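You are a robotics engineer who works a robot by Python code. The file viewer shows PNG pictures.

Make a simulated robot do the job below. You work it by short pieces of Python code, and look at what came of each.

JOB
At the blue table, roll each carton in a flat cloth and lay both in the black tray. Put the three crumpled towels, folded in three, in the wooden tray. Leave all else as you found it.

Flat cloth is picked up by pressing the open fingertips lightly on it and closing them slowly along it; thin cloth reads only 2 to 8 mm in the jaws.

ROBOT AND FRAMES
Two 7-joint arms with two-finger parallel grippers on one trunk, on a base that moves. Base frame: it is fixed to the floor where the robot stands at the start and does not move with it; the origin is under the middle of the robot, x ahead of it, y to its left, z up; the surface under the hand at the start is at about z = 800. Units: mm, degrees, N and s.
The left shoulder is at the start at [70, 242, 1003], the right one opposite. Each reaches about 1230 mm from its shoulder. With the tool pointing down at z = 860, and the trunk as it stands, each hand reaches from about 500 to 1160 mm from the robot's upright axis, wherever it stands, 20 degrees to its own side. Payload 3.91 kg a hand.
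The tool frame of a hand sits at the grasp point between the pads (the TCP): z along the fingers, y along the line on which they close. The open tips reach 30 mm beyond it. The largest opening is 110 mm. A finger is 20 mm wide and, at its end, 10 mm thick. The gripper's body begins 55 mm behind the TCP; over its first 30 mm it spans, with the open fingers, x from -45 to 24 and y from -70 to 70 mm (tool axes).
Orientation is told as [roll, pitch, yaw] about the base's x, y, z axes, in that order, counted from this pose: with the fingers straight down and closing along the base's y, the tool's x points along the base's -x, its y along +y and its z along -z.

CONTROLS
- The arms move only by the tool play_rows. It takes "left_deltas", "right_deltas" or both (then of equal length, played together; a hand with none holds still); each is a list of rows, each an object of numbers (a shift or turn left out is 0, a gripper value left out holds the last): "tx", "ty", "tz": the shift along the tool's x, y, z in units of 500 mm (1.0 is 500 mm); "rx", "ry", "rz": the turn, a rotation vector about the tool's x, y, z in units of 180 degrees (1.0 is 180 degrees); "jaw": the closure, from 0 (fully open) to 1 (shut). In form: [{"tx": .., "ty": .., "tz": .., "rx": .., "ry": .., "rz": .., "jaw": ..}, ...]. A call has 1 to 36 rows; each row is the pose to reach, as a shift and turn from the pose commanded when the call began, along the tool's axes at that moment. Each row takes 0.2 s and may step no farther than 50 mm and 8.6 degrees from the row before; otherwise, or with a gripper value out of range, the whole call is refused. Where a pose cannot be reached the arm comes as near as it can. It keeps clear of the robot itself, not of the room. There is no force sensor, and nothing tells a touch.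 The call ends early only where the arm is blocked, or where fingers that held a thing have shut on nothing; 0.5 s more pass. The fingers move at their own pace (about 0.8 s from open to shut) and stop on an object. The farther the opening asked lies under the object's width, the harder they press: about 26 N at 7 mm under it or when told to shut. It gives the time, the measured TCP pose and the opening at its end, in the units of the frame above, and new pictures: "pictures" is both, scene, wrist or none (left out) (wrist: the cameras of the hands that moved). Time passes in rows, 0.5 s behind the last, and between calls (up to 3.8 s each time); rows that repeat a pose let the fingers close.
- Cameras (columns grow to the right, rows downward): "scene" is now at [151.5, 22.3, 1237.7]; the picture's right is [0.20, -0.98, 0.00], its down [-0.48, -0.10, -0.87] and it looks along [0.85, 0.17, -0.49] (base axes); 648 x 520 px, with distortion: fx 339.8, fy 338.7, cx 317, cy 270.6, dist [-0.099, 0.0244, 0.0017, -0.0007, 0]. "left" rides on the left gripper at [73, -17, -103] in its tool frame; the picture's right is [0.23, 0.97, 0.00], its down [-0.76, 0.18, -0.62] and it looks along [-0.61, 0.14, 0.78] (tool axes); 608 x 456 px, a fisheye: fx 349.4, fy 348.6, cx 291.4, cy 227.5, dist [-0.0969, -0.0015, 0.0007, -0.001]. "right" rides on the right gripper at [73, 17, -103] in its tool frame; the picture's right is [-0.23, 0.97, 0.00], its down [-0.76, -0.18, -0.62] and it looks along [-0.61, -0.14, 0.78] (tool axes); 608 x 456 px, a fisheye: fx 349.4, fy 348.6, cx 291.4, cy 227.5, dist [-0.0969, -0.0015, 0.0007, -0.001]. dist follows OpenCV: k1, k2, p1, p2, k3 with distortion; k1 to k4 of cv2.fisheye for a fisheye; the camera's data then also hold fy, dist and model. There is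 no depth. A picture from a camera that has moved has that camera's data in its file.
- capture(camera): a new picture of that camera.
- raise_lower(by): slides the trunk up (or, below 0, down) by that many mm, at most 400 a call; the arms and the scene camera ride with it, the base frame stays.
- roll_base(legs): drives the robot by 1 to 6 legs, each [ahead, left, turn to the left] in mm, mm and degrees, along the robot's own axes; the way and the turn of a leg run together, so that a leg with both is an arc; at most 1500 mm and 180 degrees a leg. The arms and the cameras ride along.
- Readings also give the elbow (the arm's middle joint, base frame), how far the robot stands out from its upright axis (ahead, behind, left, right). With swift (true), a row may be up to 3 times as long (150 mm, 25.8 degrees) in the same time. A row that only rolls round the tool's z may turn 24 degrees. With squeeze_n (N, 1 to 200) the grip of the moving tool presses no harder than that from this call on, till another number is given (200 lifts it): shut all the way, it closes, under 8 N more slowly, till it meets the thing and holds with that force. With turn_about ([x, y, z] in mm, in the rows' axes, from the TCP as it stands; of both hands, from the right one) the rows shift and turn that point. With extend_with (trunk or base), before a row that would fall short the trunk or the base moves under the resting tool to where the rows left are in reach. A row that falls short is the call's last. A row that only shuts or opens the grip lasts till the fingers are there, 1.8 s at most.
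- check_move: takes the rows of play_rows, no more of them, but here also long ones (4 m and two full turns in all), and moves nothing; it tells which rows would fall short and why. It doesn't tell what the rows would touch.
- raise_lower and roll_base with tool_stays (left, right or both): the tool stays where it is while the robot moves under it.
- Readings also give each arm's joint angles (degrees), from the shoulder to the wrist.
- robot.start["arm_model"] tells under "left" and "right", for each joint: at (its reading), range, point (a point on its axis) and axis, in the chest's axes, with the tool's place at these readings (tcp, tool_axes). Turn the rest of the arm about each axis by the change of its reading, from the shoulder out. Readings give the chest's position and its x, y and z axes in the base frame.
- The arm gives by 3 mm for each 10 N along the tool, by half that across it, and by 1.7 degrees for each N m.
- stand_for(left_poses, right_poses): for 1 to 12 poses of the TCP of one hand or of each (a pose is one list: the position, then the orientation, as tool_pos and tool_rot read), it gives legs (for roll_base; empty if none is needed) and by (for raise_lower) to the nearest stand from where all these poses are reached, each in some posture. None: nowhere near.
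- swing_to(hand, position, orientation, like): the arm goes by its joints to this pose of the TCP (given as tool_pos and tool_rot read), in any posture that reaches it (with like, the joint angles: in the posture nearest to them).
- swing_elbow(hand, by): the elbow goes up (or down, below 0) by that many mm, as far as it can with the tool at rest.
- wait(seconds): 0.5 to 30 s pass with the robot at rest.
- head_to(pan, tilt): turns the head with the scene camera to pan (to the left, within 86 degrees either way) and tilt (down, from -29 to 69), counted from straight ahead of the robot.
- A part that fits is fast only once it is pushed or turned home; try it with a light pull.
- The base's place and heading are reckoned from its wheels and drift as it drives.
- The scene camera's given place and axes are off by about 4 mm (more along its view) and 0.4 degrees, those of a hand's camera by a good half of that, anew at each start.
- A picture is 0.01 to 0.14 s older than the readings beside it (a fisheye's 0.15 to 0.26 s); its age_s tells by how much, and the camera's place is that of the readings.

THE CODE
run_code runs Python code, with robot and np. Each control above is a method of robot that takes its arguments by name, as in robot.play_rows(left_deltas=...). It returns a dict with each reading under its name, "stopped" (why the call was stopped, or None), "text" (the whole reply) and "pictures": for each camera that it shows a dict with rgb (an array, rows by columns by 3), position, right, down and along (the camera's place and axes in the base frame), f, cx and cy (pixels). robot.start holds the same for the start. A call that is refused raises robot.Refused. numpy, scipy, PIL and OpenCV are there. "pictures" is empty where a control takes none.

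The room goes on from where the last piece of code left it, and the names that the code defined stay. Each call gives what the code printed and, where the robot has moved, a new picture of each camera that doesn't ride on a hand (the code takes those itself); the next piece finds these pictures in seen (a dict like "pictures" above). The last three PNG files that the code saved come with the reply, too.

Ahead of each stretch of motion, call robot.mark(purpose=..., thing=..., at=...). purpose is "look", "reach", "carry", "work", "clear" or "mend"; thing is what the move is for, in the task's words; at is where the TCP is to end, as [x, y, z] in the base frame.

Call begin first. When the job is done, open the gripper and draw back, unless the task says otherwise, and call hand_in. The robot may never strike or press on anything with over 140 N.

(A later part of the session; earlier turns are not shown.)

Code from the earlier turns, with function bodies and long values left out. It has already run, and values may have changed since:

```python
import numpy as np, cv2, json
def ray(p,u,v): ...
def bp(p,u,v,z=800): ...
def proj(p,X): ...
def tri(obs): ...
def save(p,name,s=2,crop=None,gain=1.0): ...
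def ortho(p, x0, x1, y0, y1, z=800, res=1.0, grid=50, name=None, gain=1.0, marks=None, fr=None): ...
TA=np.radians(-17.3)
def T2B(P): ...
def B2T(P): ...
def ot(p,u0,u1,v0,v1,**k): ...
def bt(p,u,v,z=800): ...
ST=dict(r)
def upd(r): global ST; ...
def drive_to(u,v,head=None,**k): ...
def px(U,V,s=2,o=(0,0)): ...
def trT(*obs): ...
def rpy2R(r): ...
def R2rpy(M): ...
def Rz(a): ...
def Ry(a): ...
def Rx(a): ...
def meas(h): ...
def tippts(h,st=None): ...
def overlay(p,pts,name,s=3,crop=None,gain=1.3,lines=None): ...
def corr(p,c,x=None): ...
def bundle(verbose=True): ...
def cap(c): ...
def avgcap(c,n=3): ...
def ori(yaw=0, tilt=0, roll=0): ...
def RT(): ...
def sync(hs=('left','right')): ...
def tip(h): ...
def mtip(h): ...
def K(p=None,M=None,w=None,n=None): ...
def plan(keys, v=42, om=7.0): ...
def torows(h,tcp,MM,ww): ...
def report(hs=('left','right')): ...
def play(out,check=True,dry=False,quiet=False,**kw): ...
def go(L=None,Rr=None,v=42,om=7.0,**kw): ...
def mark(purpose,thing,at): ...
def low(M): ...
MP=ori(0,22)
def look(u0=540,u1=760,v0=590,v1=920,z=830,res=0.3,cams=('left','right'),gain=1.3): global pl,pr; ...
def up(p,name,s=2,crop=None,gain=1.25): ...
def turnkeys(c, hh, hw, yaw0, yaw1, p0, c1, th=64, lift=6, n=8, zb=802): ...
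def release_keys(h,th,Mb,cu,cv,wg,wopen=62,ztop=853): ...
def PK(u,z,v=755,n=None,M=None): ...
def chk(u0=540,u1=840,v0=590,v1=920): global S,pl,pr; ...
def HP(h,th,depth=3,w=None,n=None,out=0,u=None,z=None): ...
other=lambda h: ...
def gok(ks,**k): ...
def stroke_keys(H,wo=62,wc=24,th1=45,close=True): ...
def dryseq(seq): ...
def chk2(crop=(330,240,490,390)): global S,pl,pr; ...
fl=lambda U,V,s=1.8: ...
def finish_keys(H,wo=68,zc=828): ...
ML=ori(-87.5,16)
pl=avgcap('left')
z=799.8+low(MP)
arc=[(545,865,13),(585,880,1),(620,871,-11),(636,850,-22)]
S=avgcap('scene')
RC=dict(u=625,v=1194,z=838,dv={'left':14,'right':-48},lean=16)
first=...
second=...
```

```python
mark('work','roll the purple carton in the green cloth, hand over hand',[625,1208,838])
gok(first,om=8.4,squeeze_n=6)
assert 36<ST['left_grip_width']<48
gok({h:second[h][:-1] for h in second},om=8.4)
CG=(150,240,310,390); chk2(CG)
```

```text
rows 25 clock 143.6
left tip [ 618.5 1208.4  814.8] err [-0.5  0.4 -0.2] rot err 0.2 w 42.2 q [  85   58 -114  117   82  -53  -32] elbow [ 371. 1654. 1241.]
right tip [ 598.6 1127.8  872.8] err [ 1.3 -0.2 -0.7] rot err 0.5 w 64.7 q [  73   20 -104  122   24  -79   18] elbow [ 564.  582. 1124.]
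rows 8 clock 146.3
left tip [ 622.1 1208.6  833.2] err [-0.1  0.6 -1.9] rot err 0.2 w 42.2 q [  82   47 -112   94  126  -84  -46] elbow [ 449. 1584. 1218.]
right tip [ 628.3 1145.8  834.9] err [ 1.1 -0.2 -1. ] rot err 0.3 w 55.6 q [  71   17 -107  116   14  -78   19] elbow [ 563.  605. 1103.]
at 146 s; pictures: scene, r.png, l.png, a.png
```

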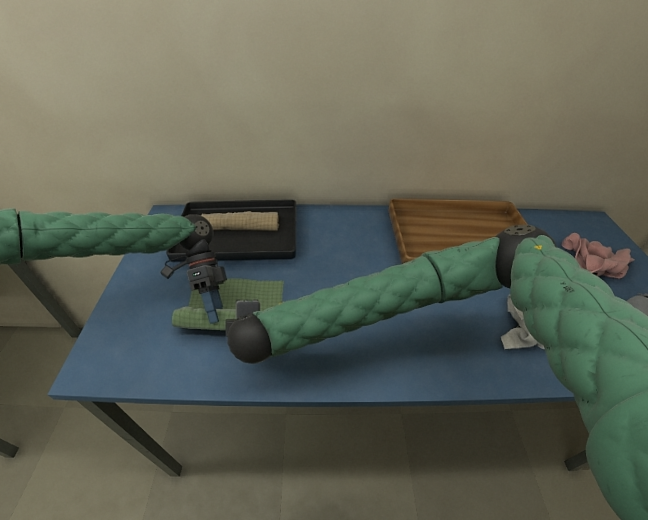

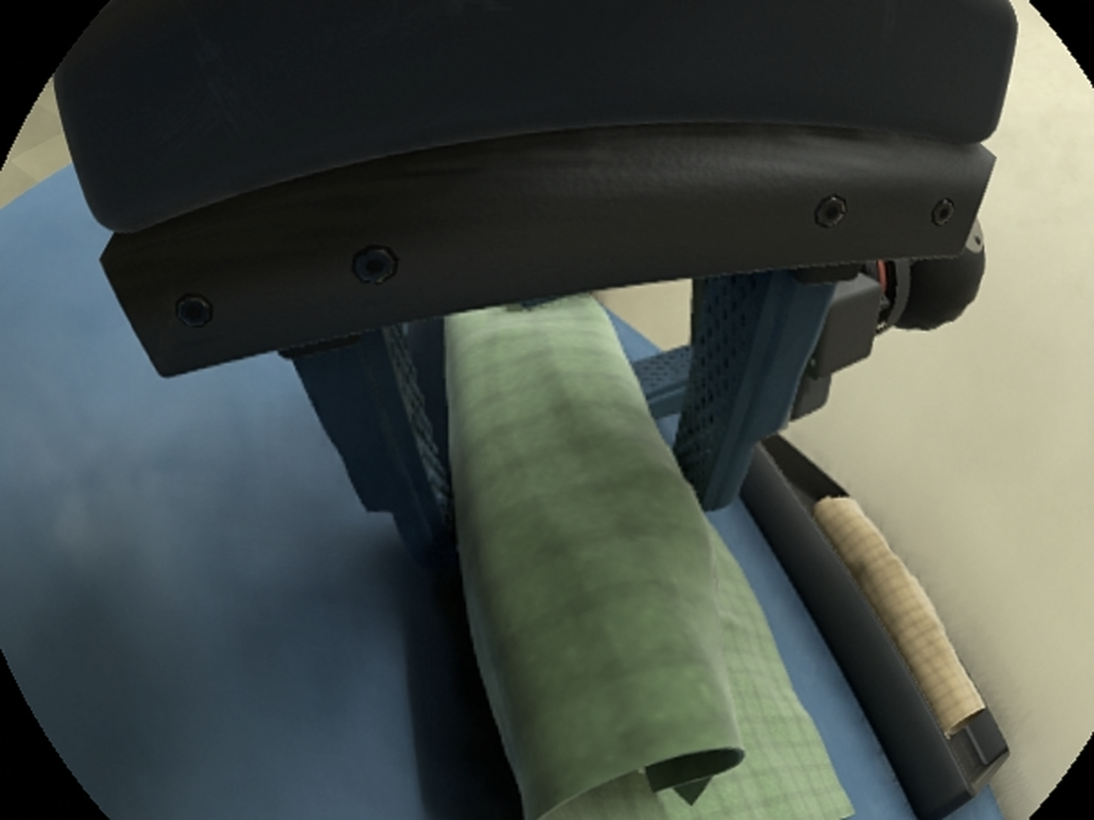

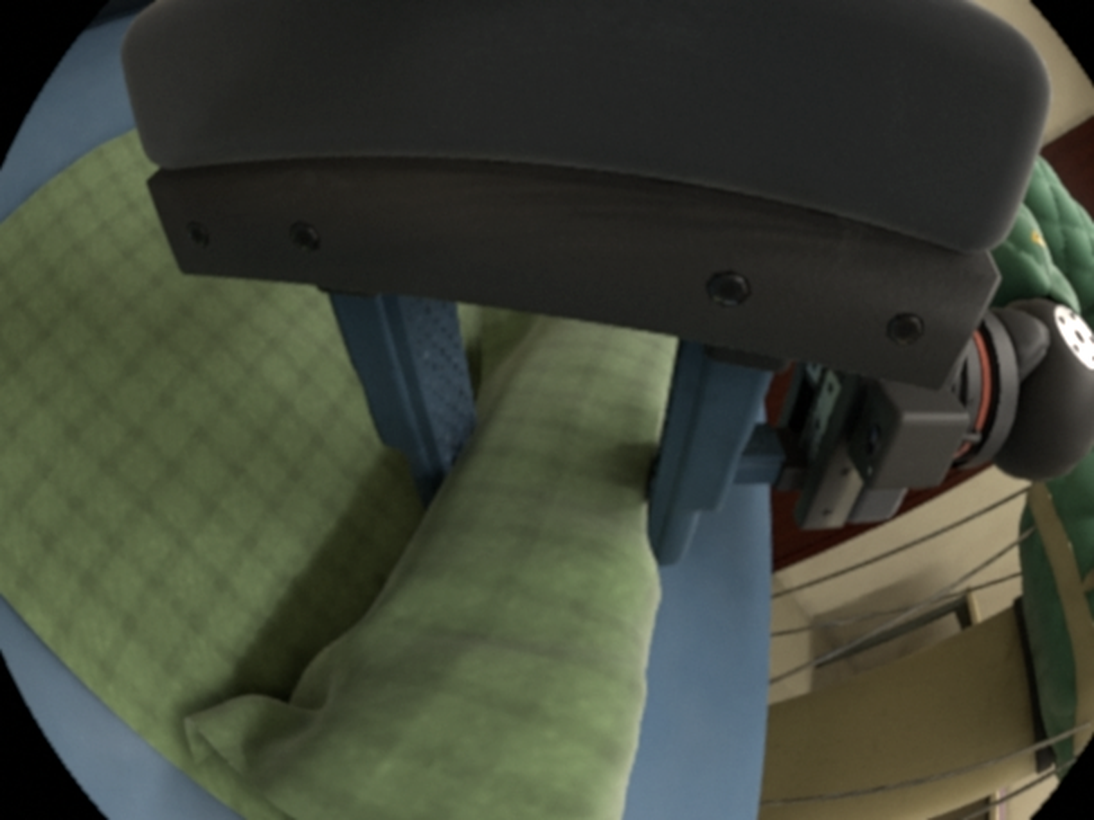

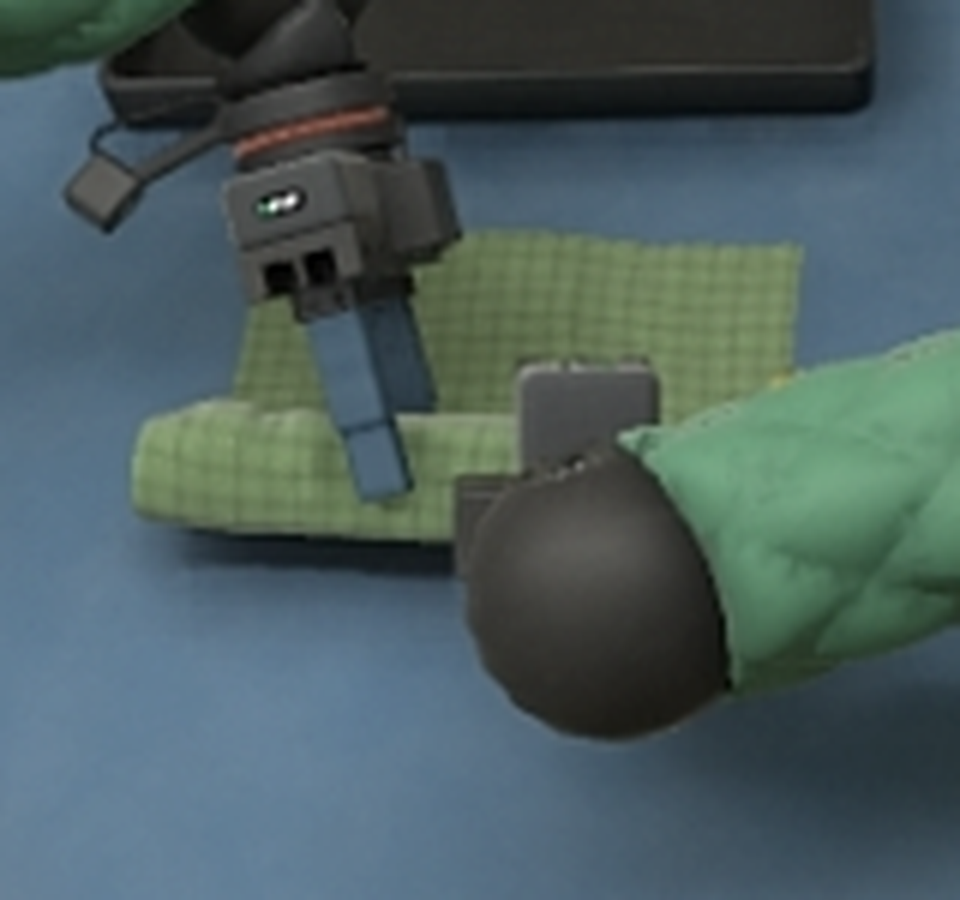

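```python
RC['z']=839
go(Rr=[K(w=26,n=6),K(n=1)])
assert 30<ST['right_grip_width']<46
ks=stroke_keys('right',wo=72); gok({h:ks[h][:-1] for h in ks},om=8.4)
chk2(CG)
```

```text
rows 7 clock 149.0
right tip [ 627.8 1145.5  834.5] err [ 0.7 -0.5 -1.4] rot err 0.5 w 36.3 q [  71   17 -107  116   14  -78   19] elbow [ 563.  605. 1103.]
rows 15 clock 152.8
left tip [ 627.  1208.7  835.3] err [-0.2  0.7 -1.6] rot err 0.2 w 61.0 q [  70   66 -107  130    9  -47    3] elbow [ 291. 1692. 1184.]
right tip [ 624.4 1146.   835.7] err [ 1.5 -0.  -1.1] rot err 0.4 w 36.1 q [ 66  14 -87  82 114 -85 -20] elbow [ 554.  633. 1065.]
at 153 s; pictures: scene, r.png, l.png, a.png
```

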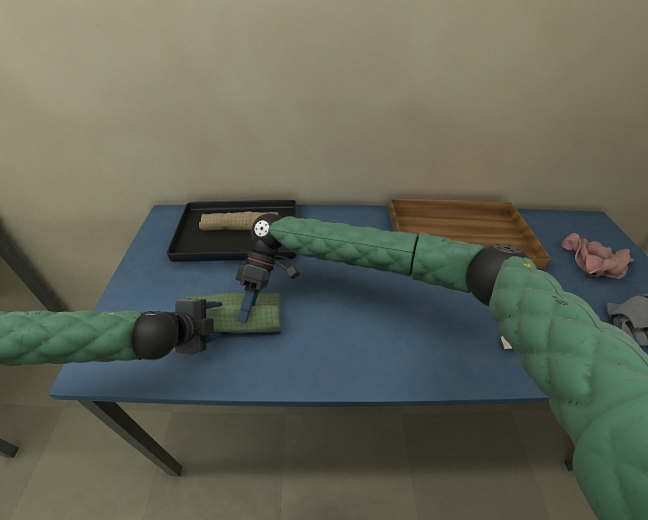

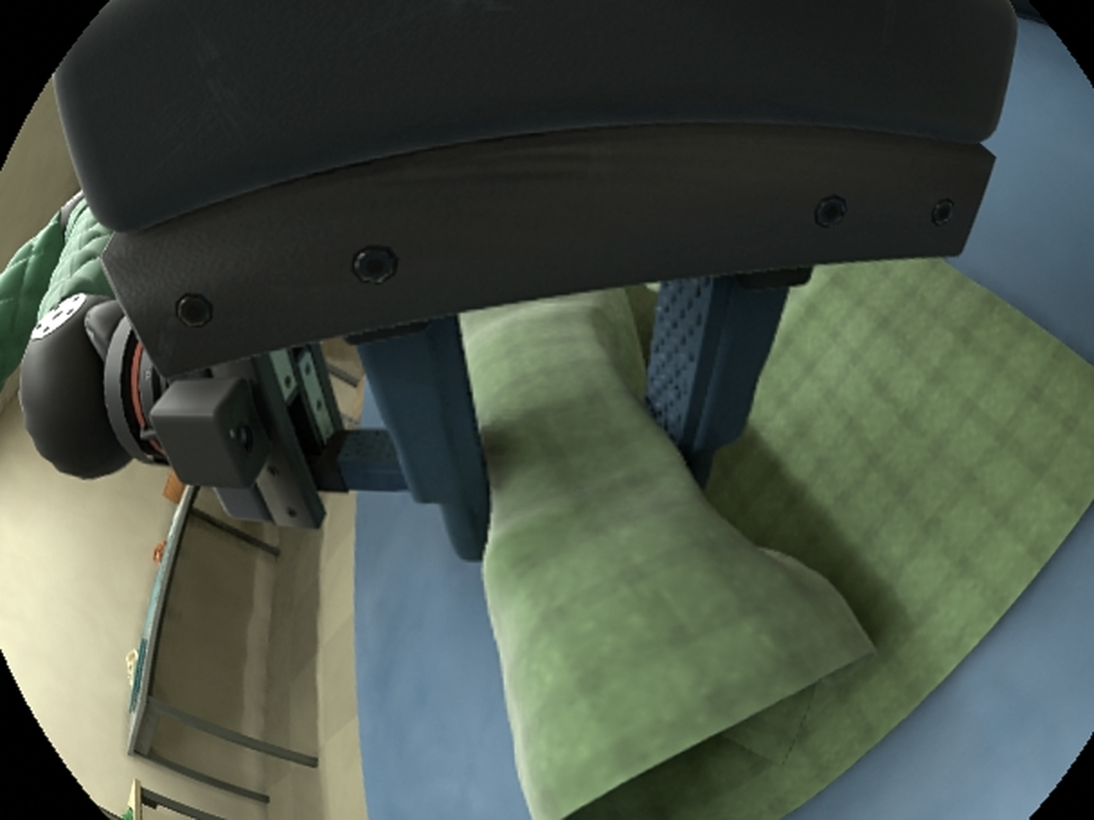

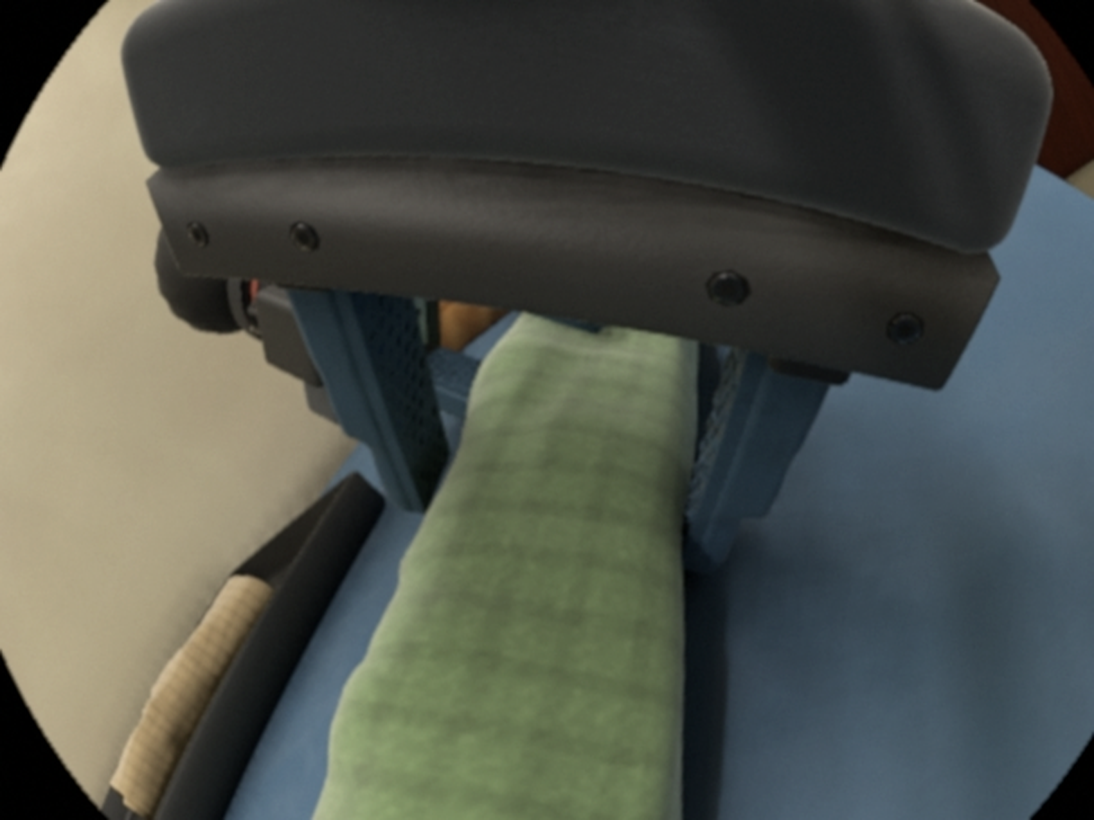

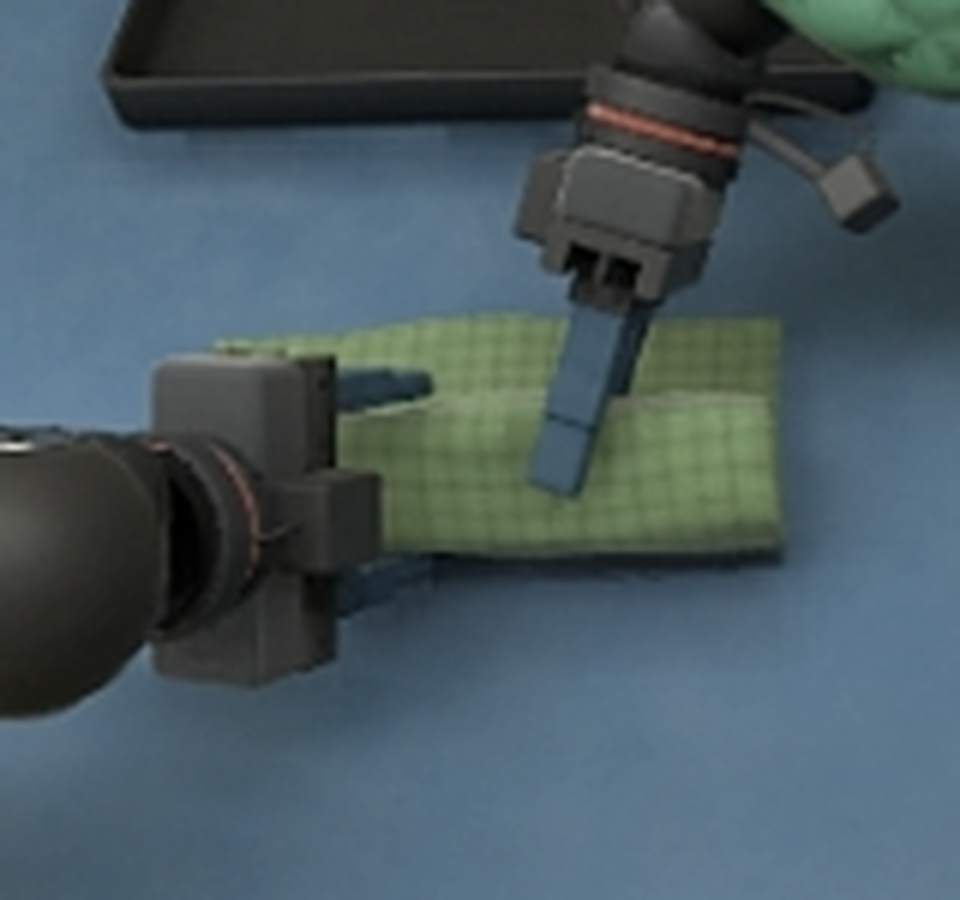

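```python
go(L=[K(w=30,n=7),K(n=1)])
assert 36<ST['left_grip_width']<52
ks=stroke_keys('left',wo=70); gok({h:ks[h][:-1] for h in ks},om=8.4)
chk2(CG)
```

```text
rows 8 clock 155.6
left tip [ 627.  1208.9  835.1] err [-0.1  0.9 -1.8] rot err 0.1 w 42.5 q [  71   66 -109  130    8  -47    4] elbow [ 293. 1692. 1188.]
rows 15 clock 159.5
left tip [ 623.6 1208.6  835.7] err [ 0.7  0.6 -1.2] rot err 0.3 w 42.2 q [  84   46 -114   94  127  -83  -47] elbow [ 453. 1582. 1227.]
right tip [ 628.  1145.8  835.7] err [ 0.9 -0.2 -1.2] rot err 0.2 w 61.4 q [  72   17 -108  116   15  -77   20] elbow [ 567.  607. 1112.]
at 160 s; pictures: scene, r.png, l.png, a.png
```

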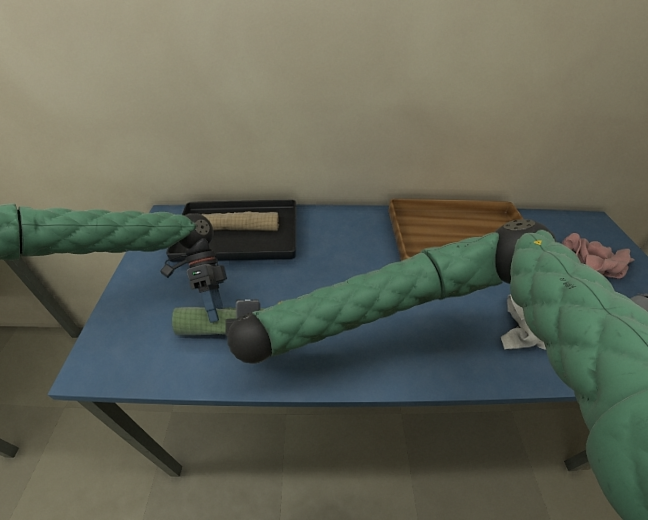

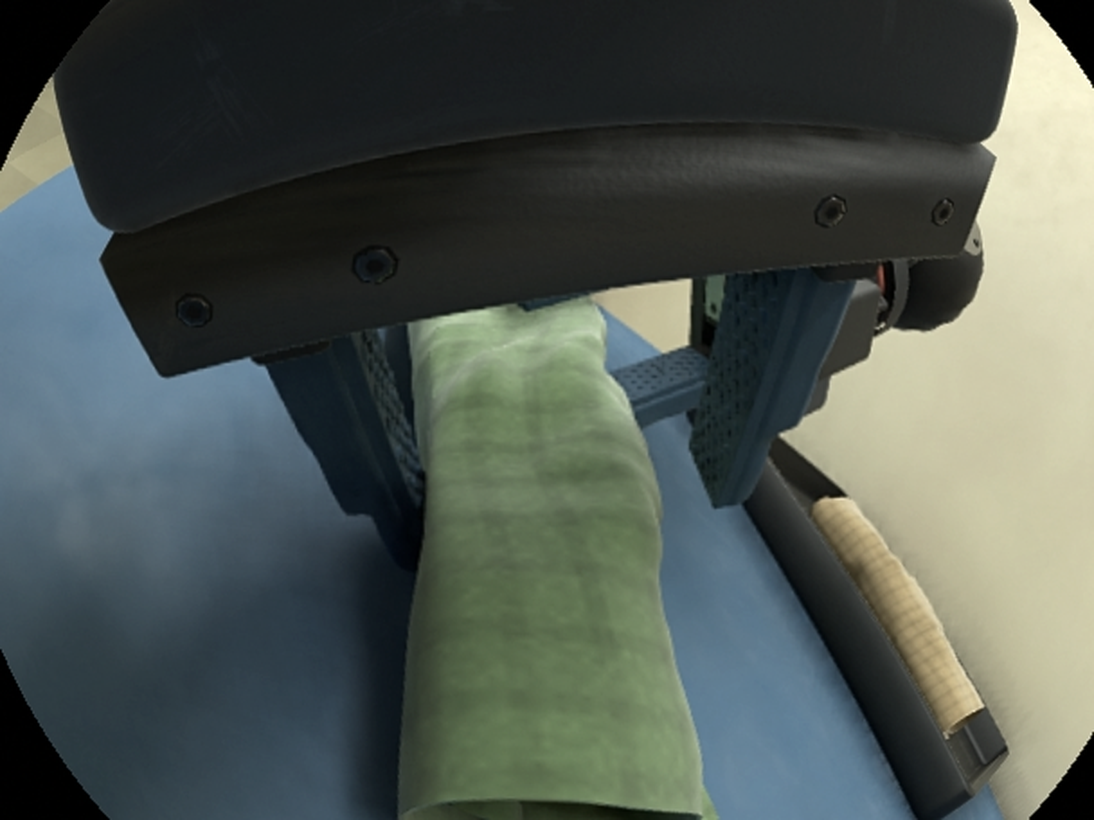

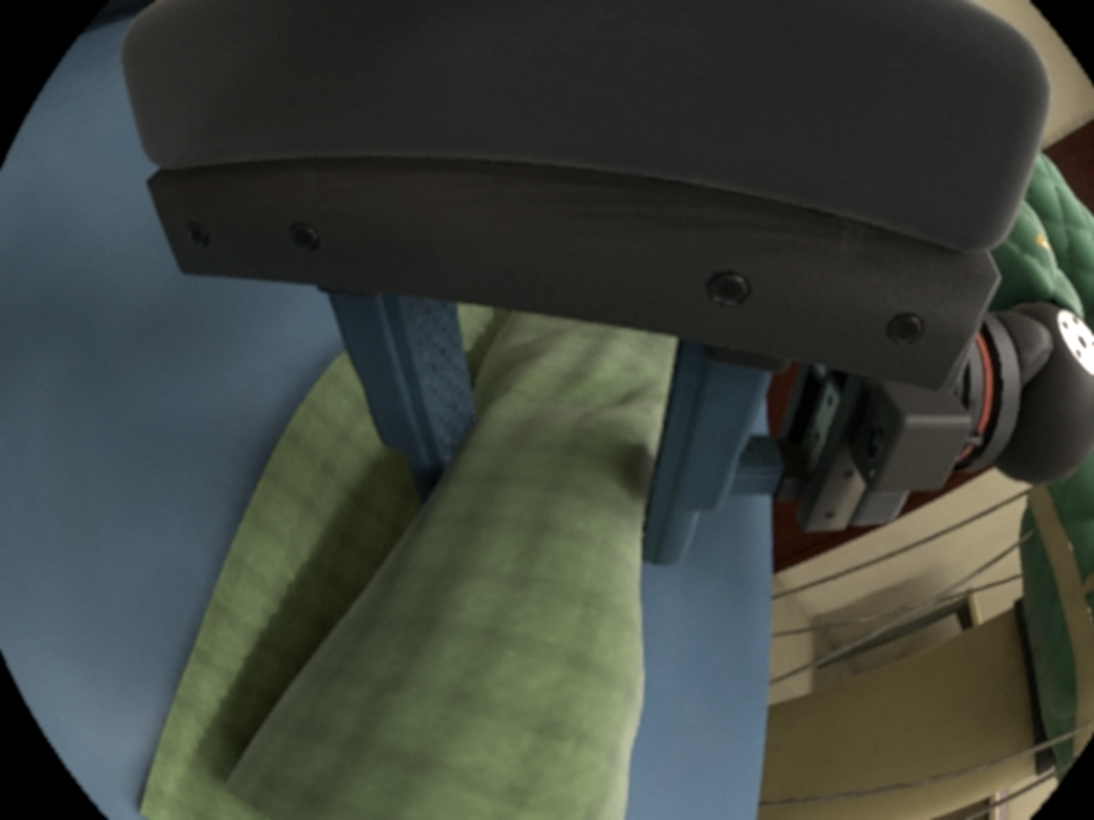

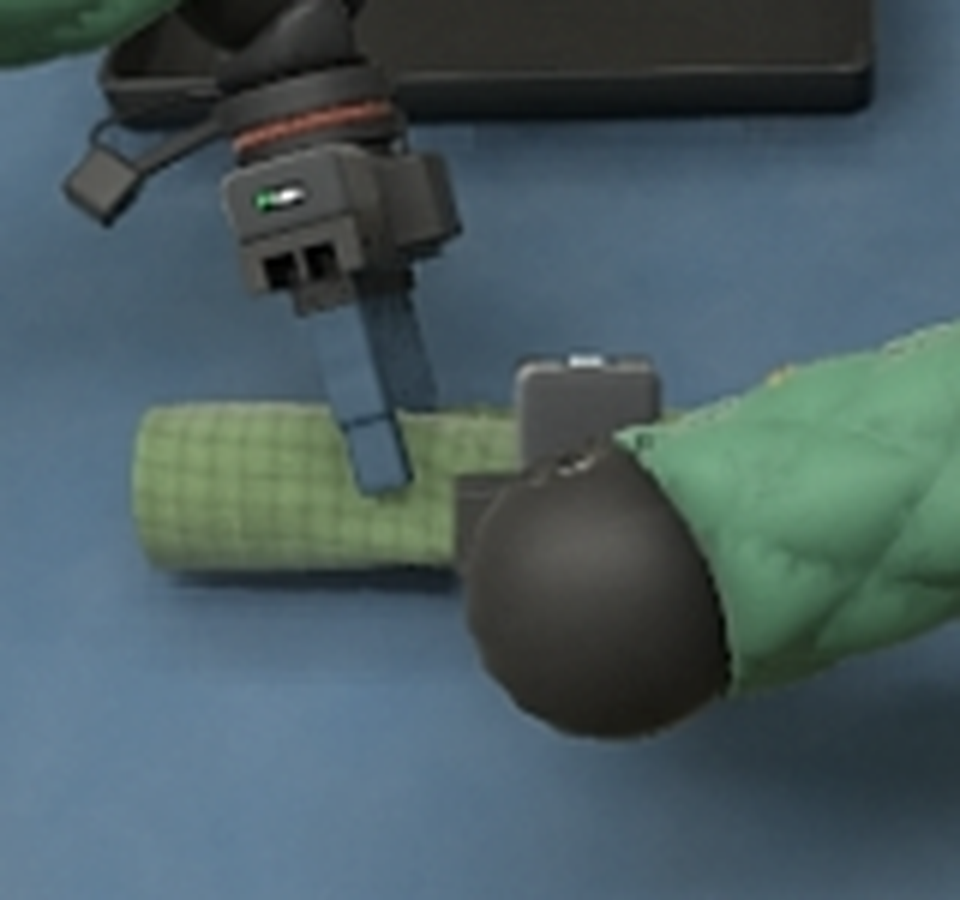

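```python
print('tail',bt(pl,*fl(140,810),801).round(),bt(pl,*fl(345,352),801).round(),bt(pl,*fl(240,520),801).round())
go(Rr=[K(w=26,n=7),K(n=1)])
assert 30<ST['right_grip_width']<48
gok(finish_keys('right',wo=72,zc=832),om=8.4)
chk2(CG)
```

```text
tail [ 664. 1324.  801.] [ 684. 1185.  801.] [ 677. 1249.  801.]
rows 8 clock 162.3
right tip [ 628.  1145.5  835.8] err [ 0.9 -0.5 -1.1] rot err 0.1 w 37.4 q [  72   17 -108  116   15  -77   20] elbow [ 566.  607. 1112.]
rows 10 clock 165.2
left tip [ 625.1 1211.6  825.9] err [ 0.1  0.6 -1.1] rot err 0.2 w 61.0 q [  89   57 -117  117   84  -52  -32] elbow [ 376. 1652. 1260.]
right tip [ 625.9 1145.8  827.6] err [ 0.9 -0.2 -1.4] rot err 0.3 w 36.5 q [ 74  19 -98 105  71 -65  -1] elbow [ 570.  591. 1133.]
at 165 s; pictures: scene, r.png, l.png, a.png
```

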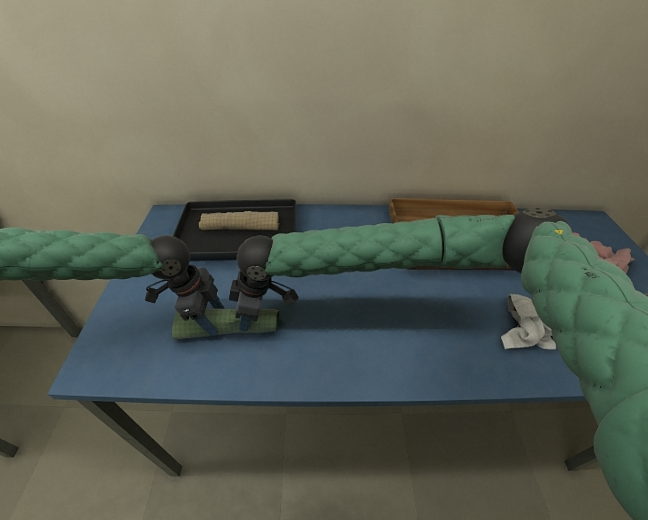

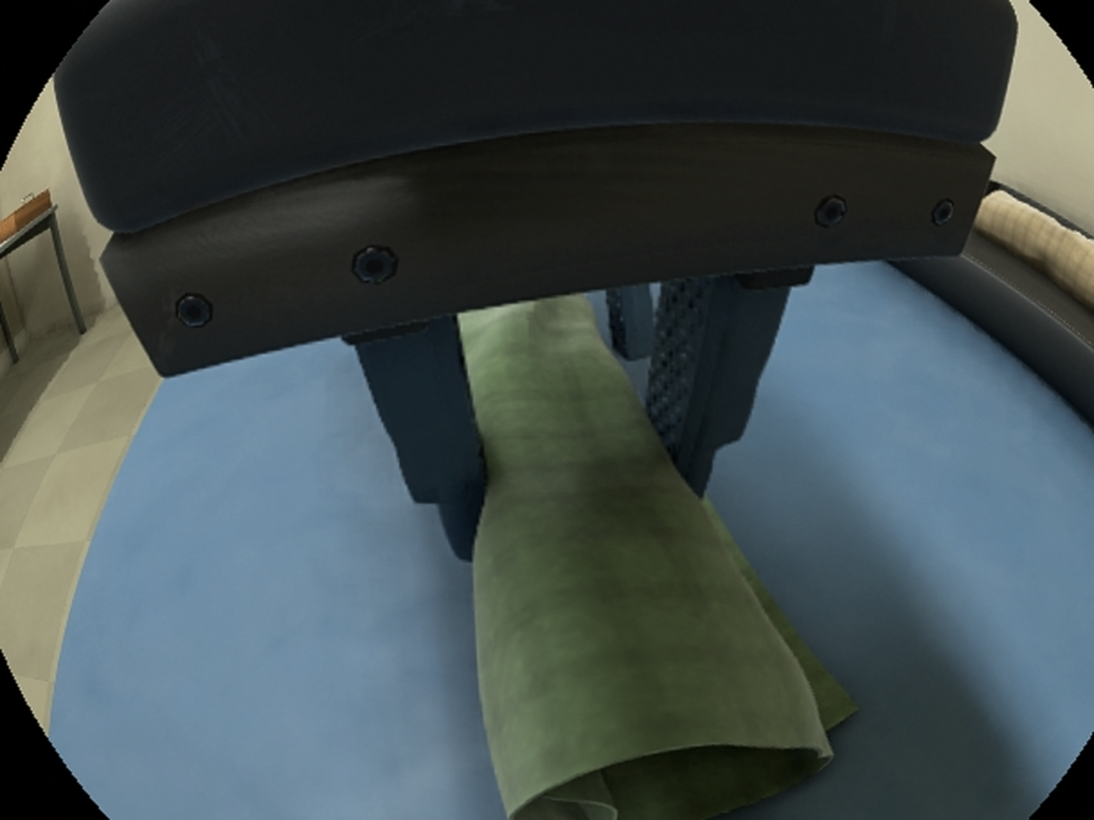

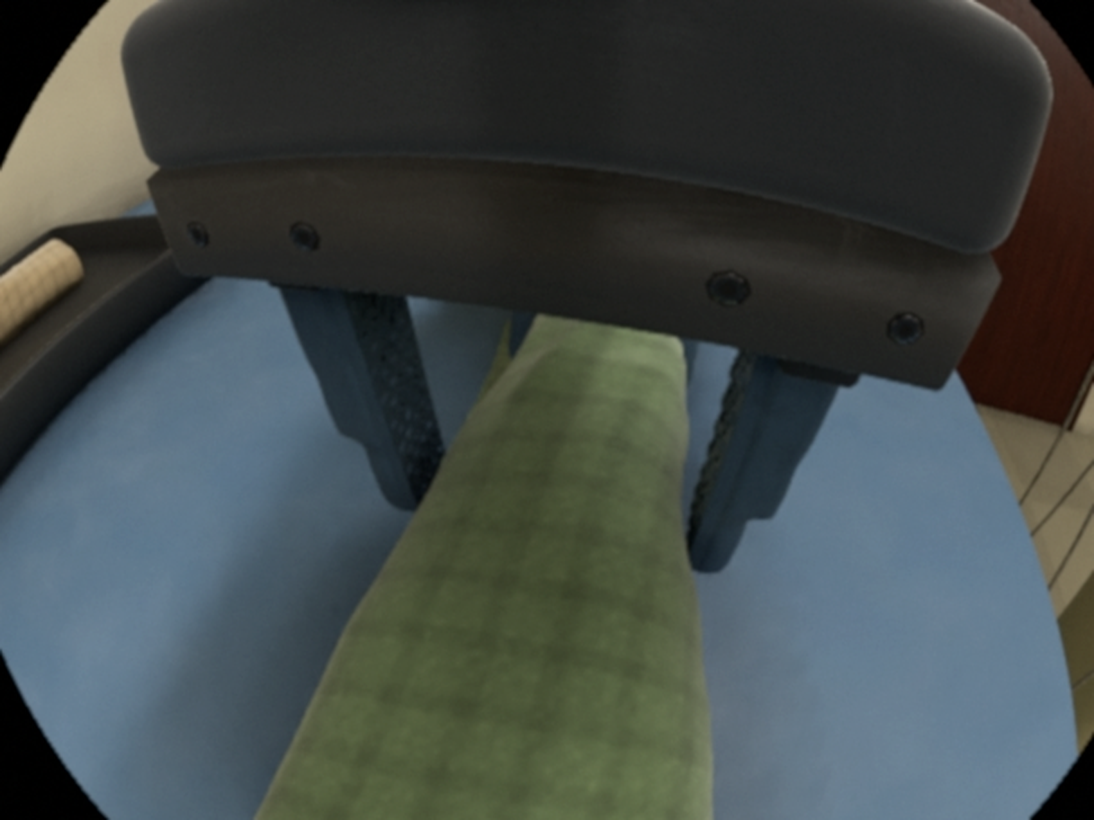

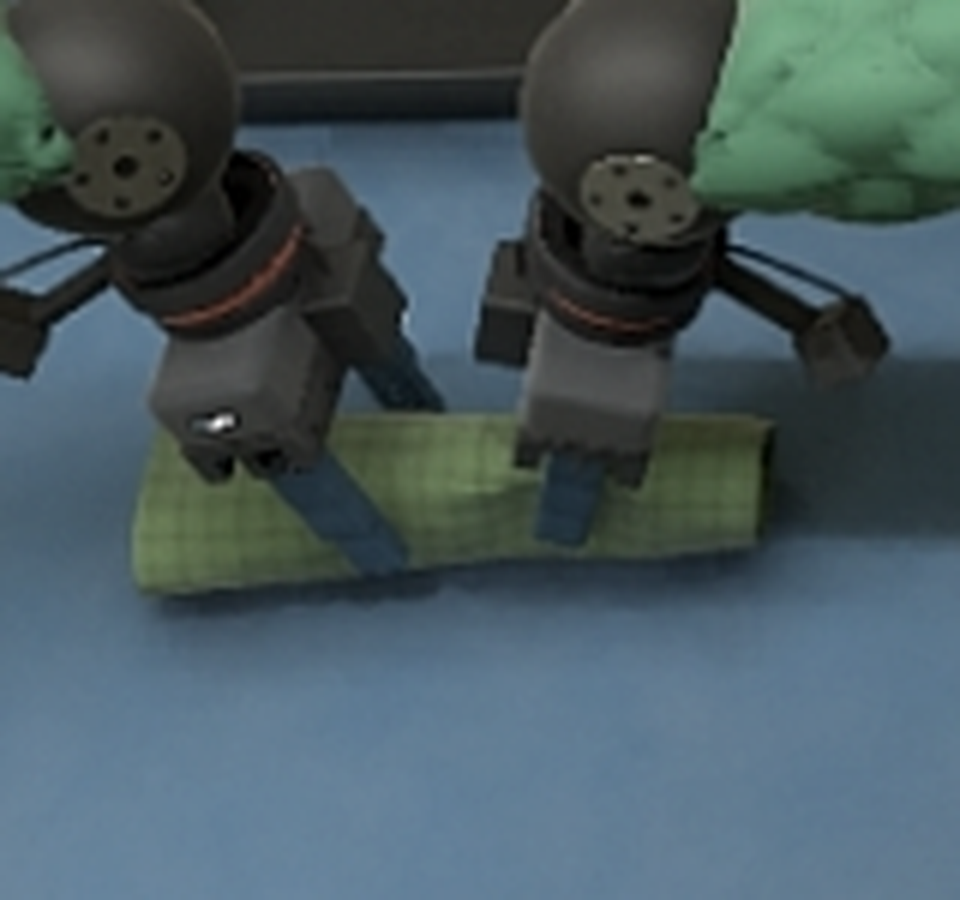

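```python
go(L=[K([624,1211,823],None,50,n=2),K(w=26,n=5),K(n=1)])
assert 32<ST['left_grip_width']<48
mark('carry','green roll to the black tray',[933,1246,823])
go(L=[K(n=2),K([622,1220,880],n=3),K([780,1236,930],ori(-89,16)),K([945,1248,925],ML),K([978,1250,888],n=3)],
   Rr=[K(w=70,n=2),K([626,1110,898],ori(87,16),72),K([660,1030,930],ori(70,16),76),K([720,960,945],ori(50,16),80),K([740,930,945],ori(42,16),80)])
S=avgcap('scene'); save(S,'a.png',s=6,crop=(140,160,380,290),gain=1.6)
pr=avgcap('right'); up(pr,'r.png')
```

```text
rows 8 clock 168.2
left tip [ 625.  1212.2  821.7] err [ 1.   1.2 -1.3] rot err 0.4 w 36.7 q [  89   57 -117  117   84  -52  -32] elbow [ 377. 1652. 1258.]
rows 18 clock 172.8
left tip [ 978.4 1250.6  885.5] err [ 0.4  0.6 -2.5] rot err 0.2 w 36.5 q [  87   35 -106   63  111  -65  -66] elbow [ 521. 1496. 1251.]
right tip [740.8 930.  944.9] err [ 0.8  0.  -0.1] rot err 0.2 w 78.7 q [ 80  39 -91 111  71 -72  33] elbow [ 508.  421. 1208.]
at 173 s; pictures: scene, a.png, r.png
```

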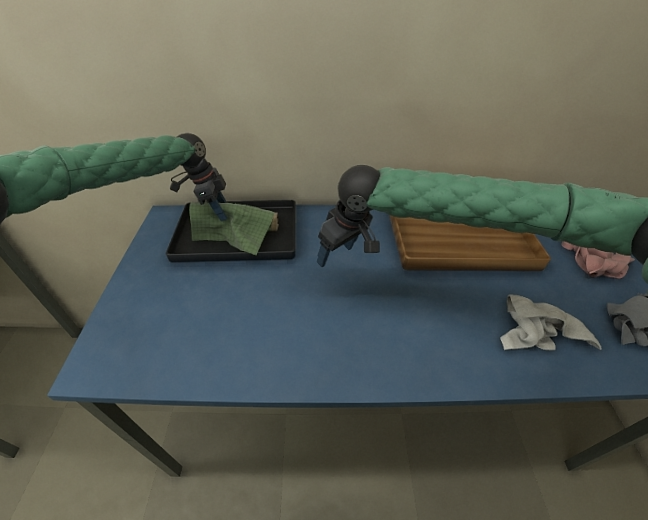

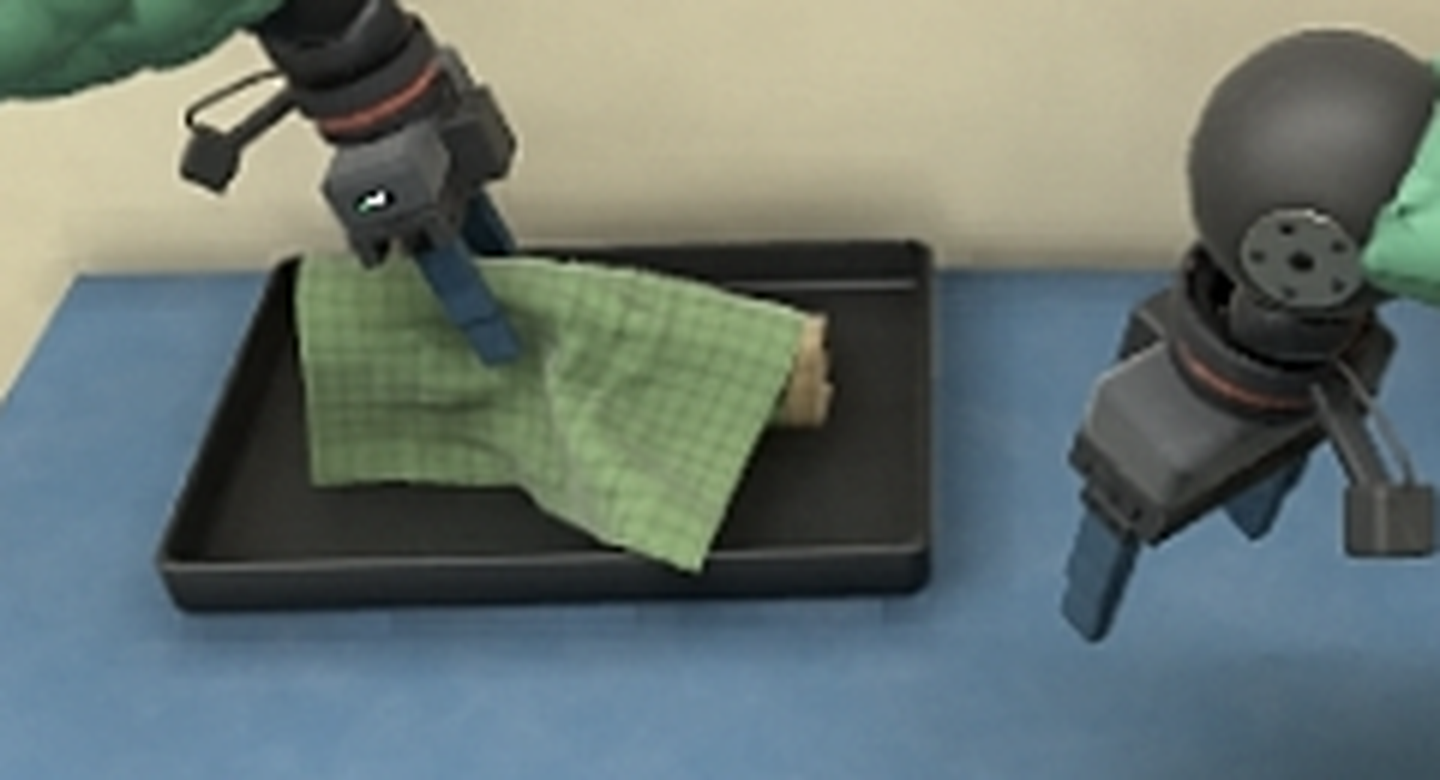

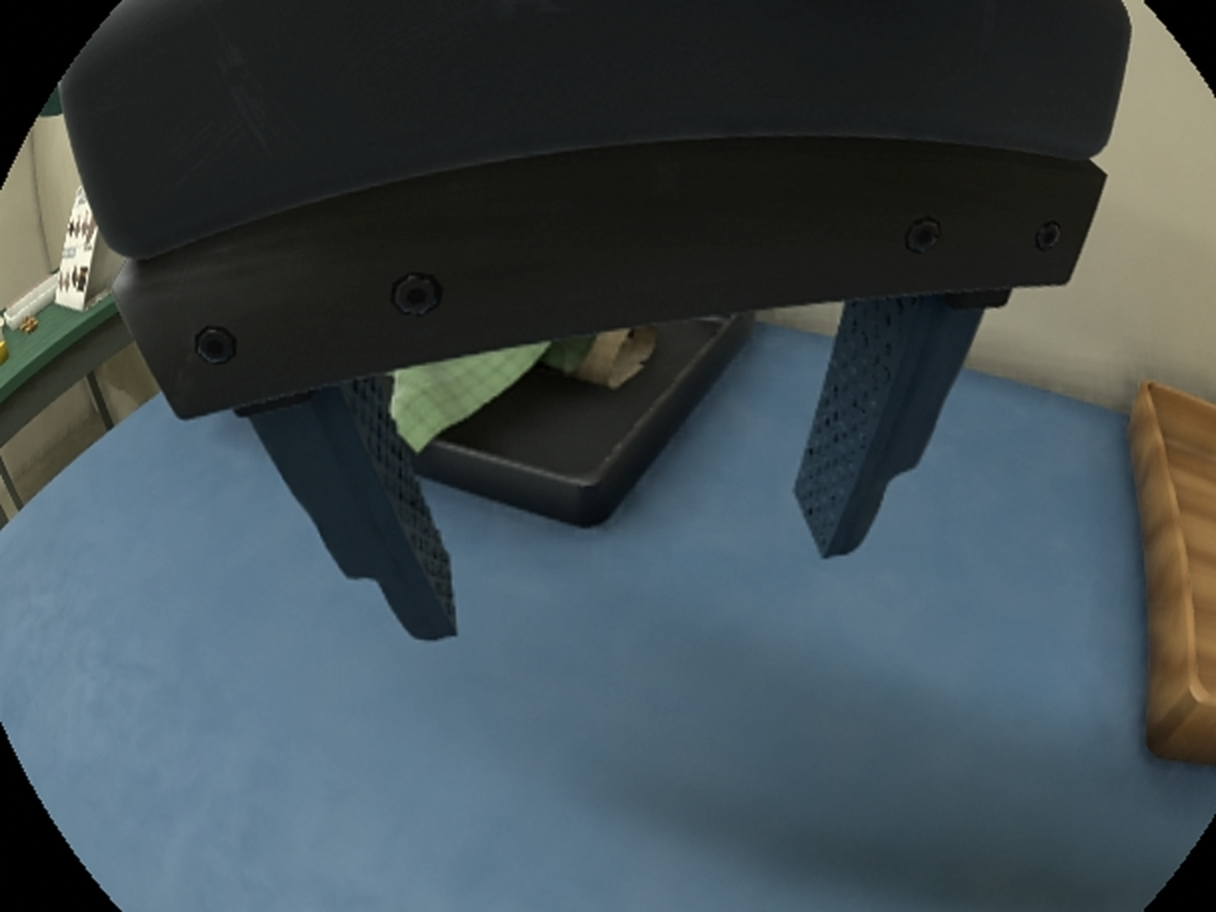

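```python
pl=avgcap('left'); up(pl,'l.png',gain=1.6); up(pr,'r.png',s=7,crop=(170,140,350,270),gain=1.5)
o=(140,160)
for n,q in dict(TL=(300,258),TM=(560,262),TR=(810,315),tailL=(313,485),tailM=(500,485),tailR=(700,570)).items():
    d=ray(S,*px(*q,6,o)); dT=Rz(-np.degrees(TA))@d; oT=B2T(S['position'])
    print(n,[(oT+dT*(u-oT[0])/dT[0]).round() for u in (870,958,995)])
```

```text
TL [array([ 870., 1299., 1005.]), array([ 958., 1340.,  946.]), array([ 995., 1356.,  921.])]
TM [array([ 870., 1187., 1002.]), array([ 958., 1214.,  943.]), array([ 995., 1225.,  917.])]
TR [array([ 870., 1083.,  975.]), array([ 958., 1096.,  912.]), array([ 995., 1102.,  885.])]
tailL [array([ 870., 1326.,  877.]), array([ 958., 1370.,  802.]), array([ 995., 1388.,  771.])]
tailM [array([ 870., 1237.,  877.]), array([ 958., 1269.,  803.]), array([ 995., 1283.,  771.])]
tailR [array([ 870., 1149.,  824.]), array([ 958., 1171.,  742.]), array([ 995., 1180.,  708.])]
at 173 s; pictures: l.png, r.png
```

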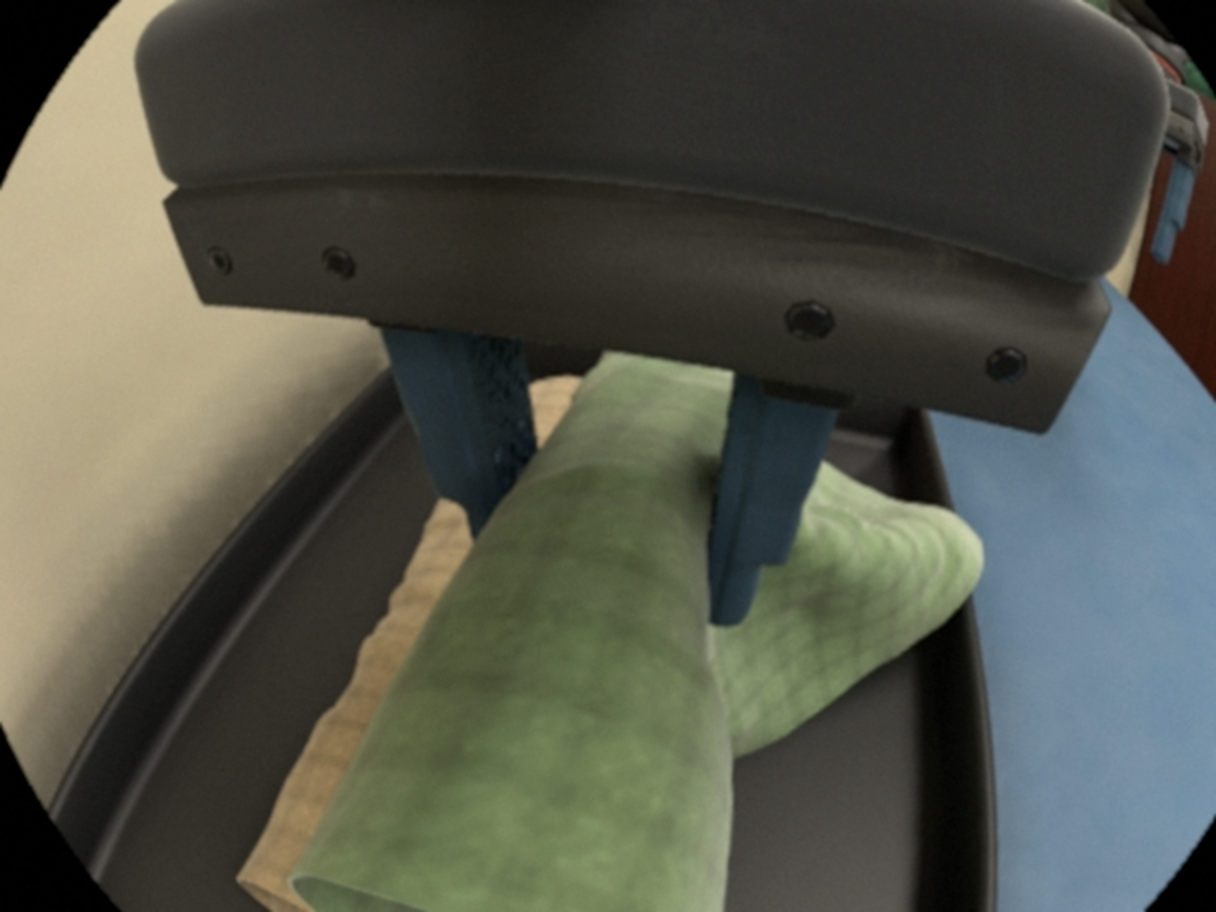

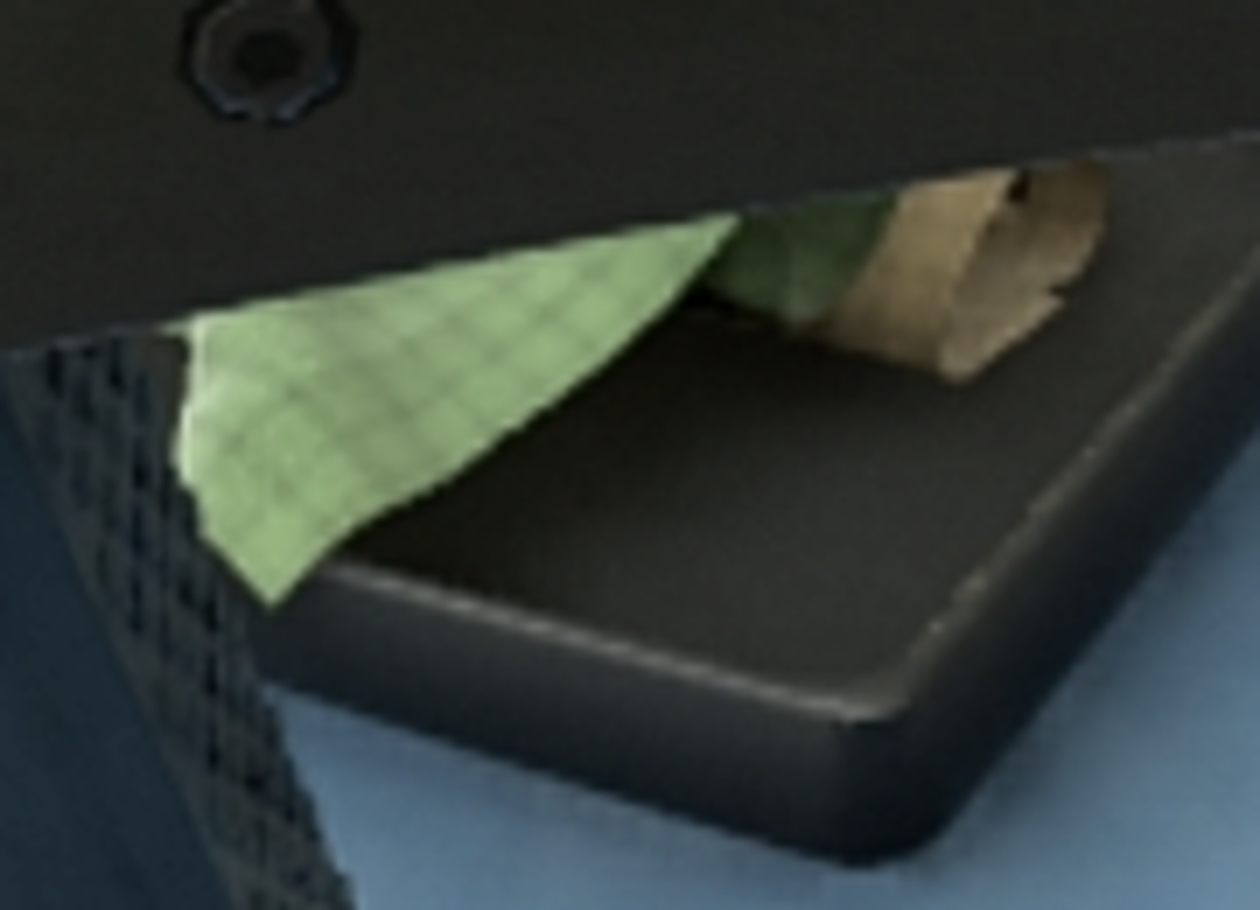

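```python
mark('mend','tail of the green roll, off the rim',[990,1255,935])
go(L=[K([992,1256,938],n=4)])
S=avgcap('scene'); save(S,'a.png',s=6,crop=(140,150,380,280),gain=1.6)
pl=avgcap('left'); up(pl,'l.png',gain=1.6); pr=avgcap('right'); up(pr,'r.png',s=7,crop=(170,140,350,270),gain=1.5)
```

```text
rows 4 clock 174.0
left tip [ 992.6 1255.7  935.2] err [ 0.6 -0.3 -2.8] rot err 0.1 w 36.5 q [  89   35 -104   62  111  -69  -66] elbow [ 523. 1495. 1268.]
at 174 s; pictures: scene, a.png, l.png, r.png
```

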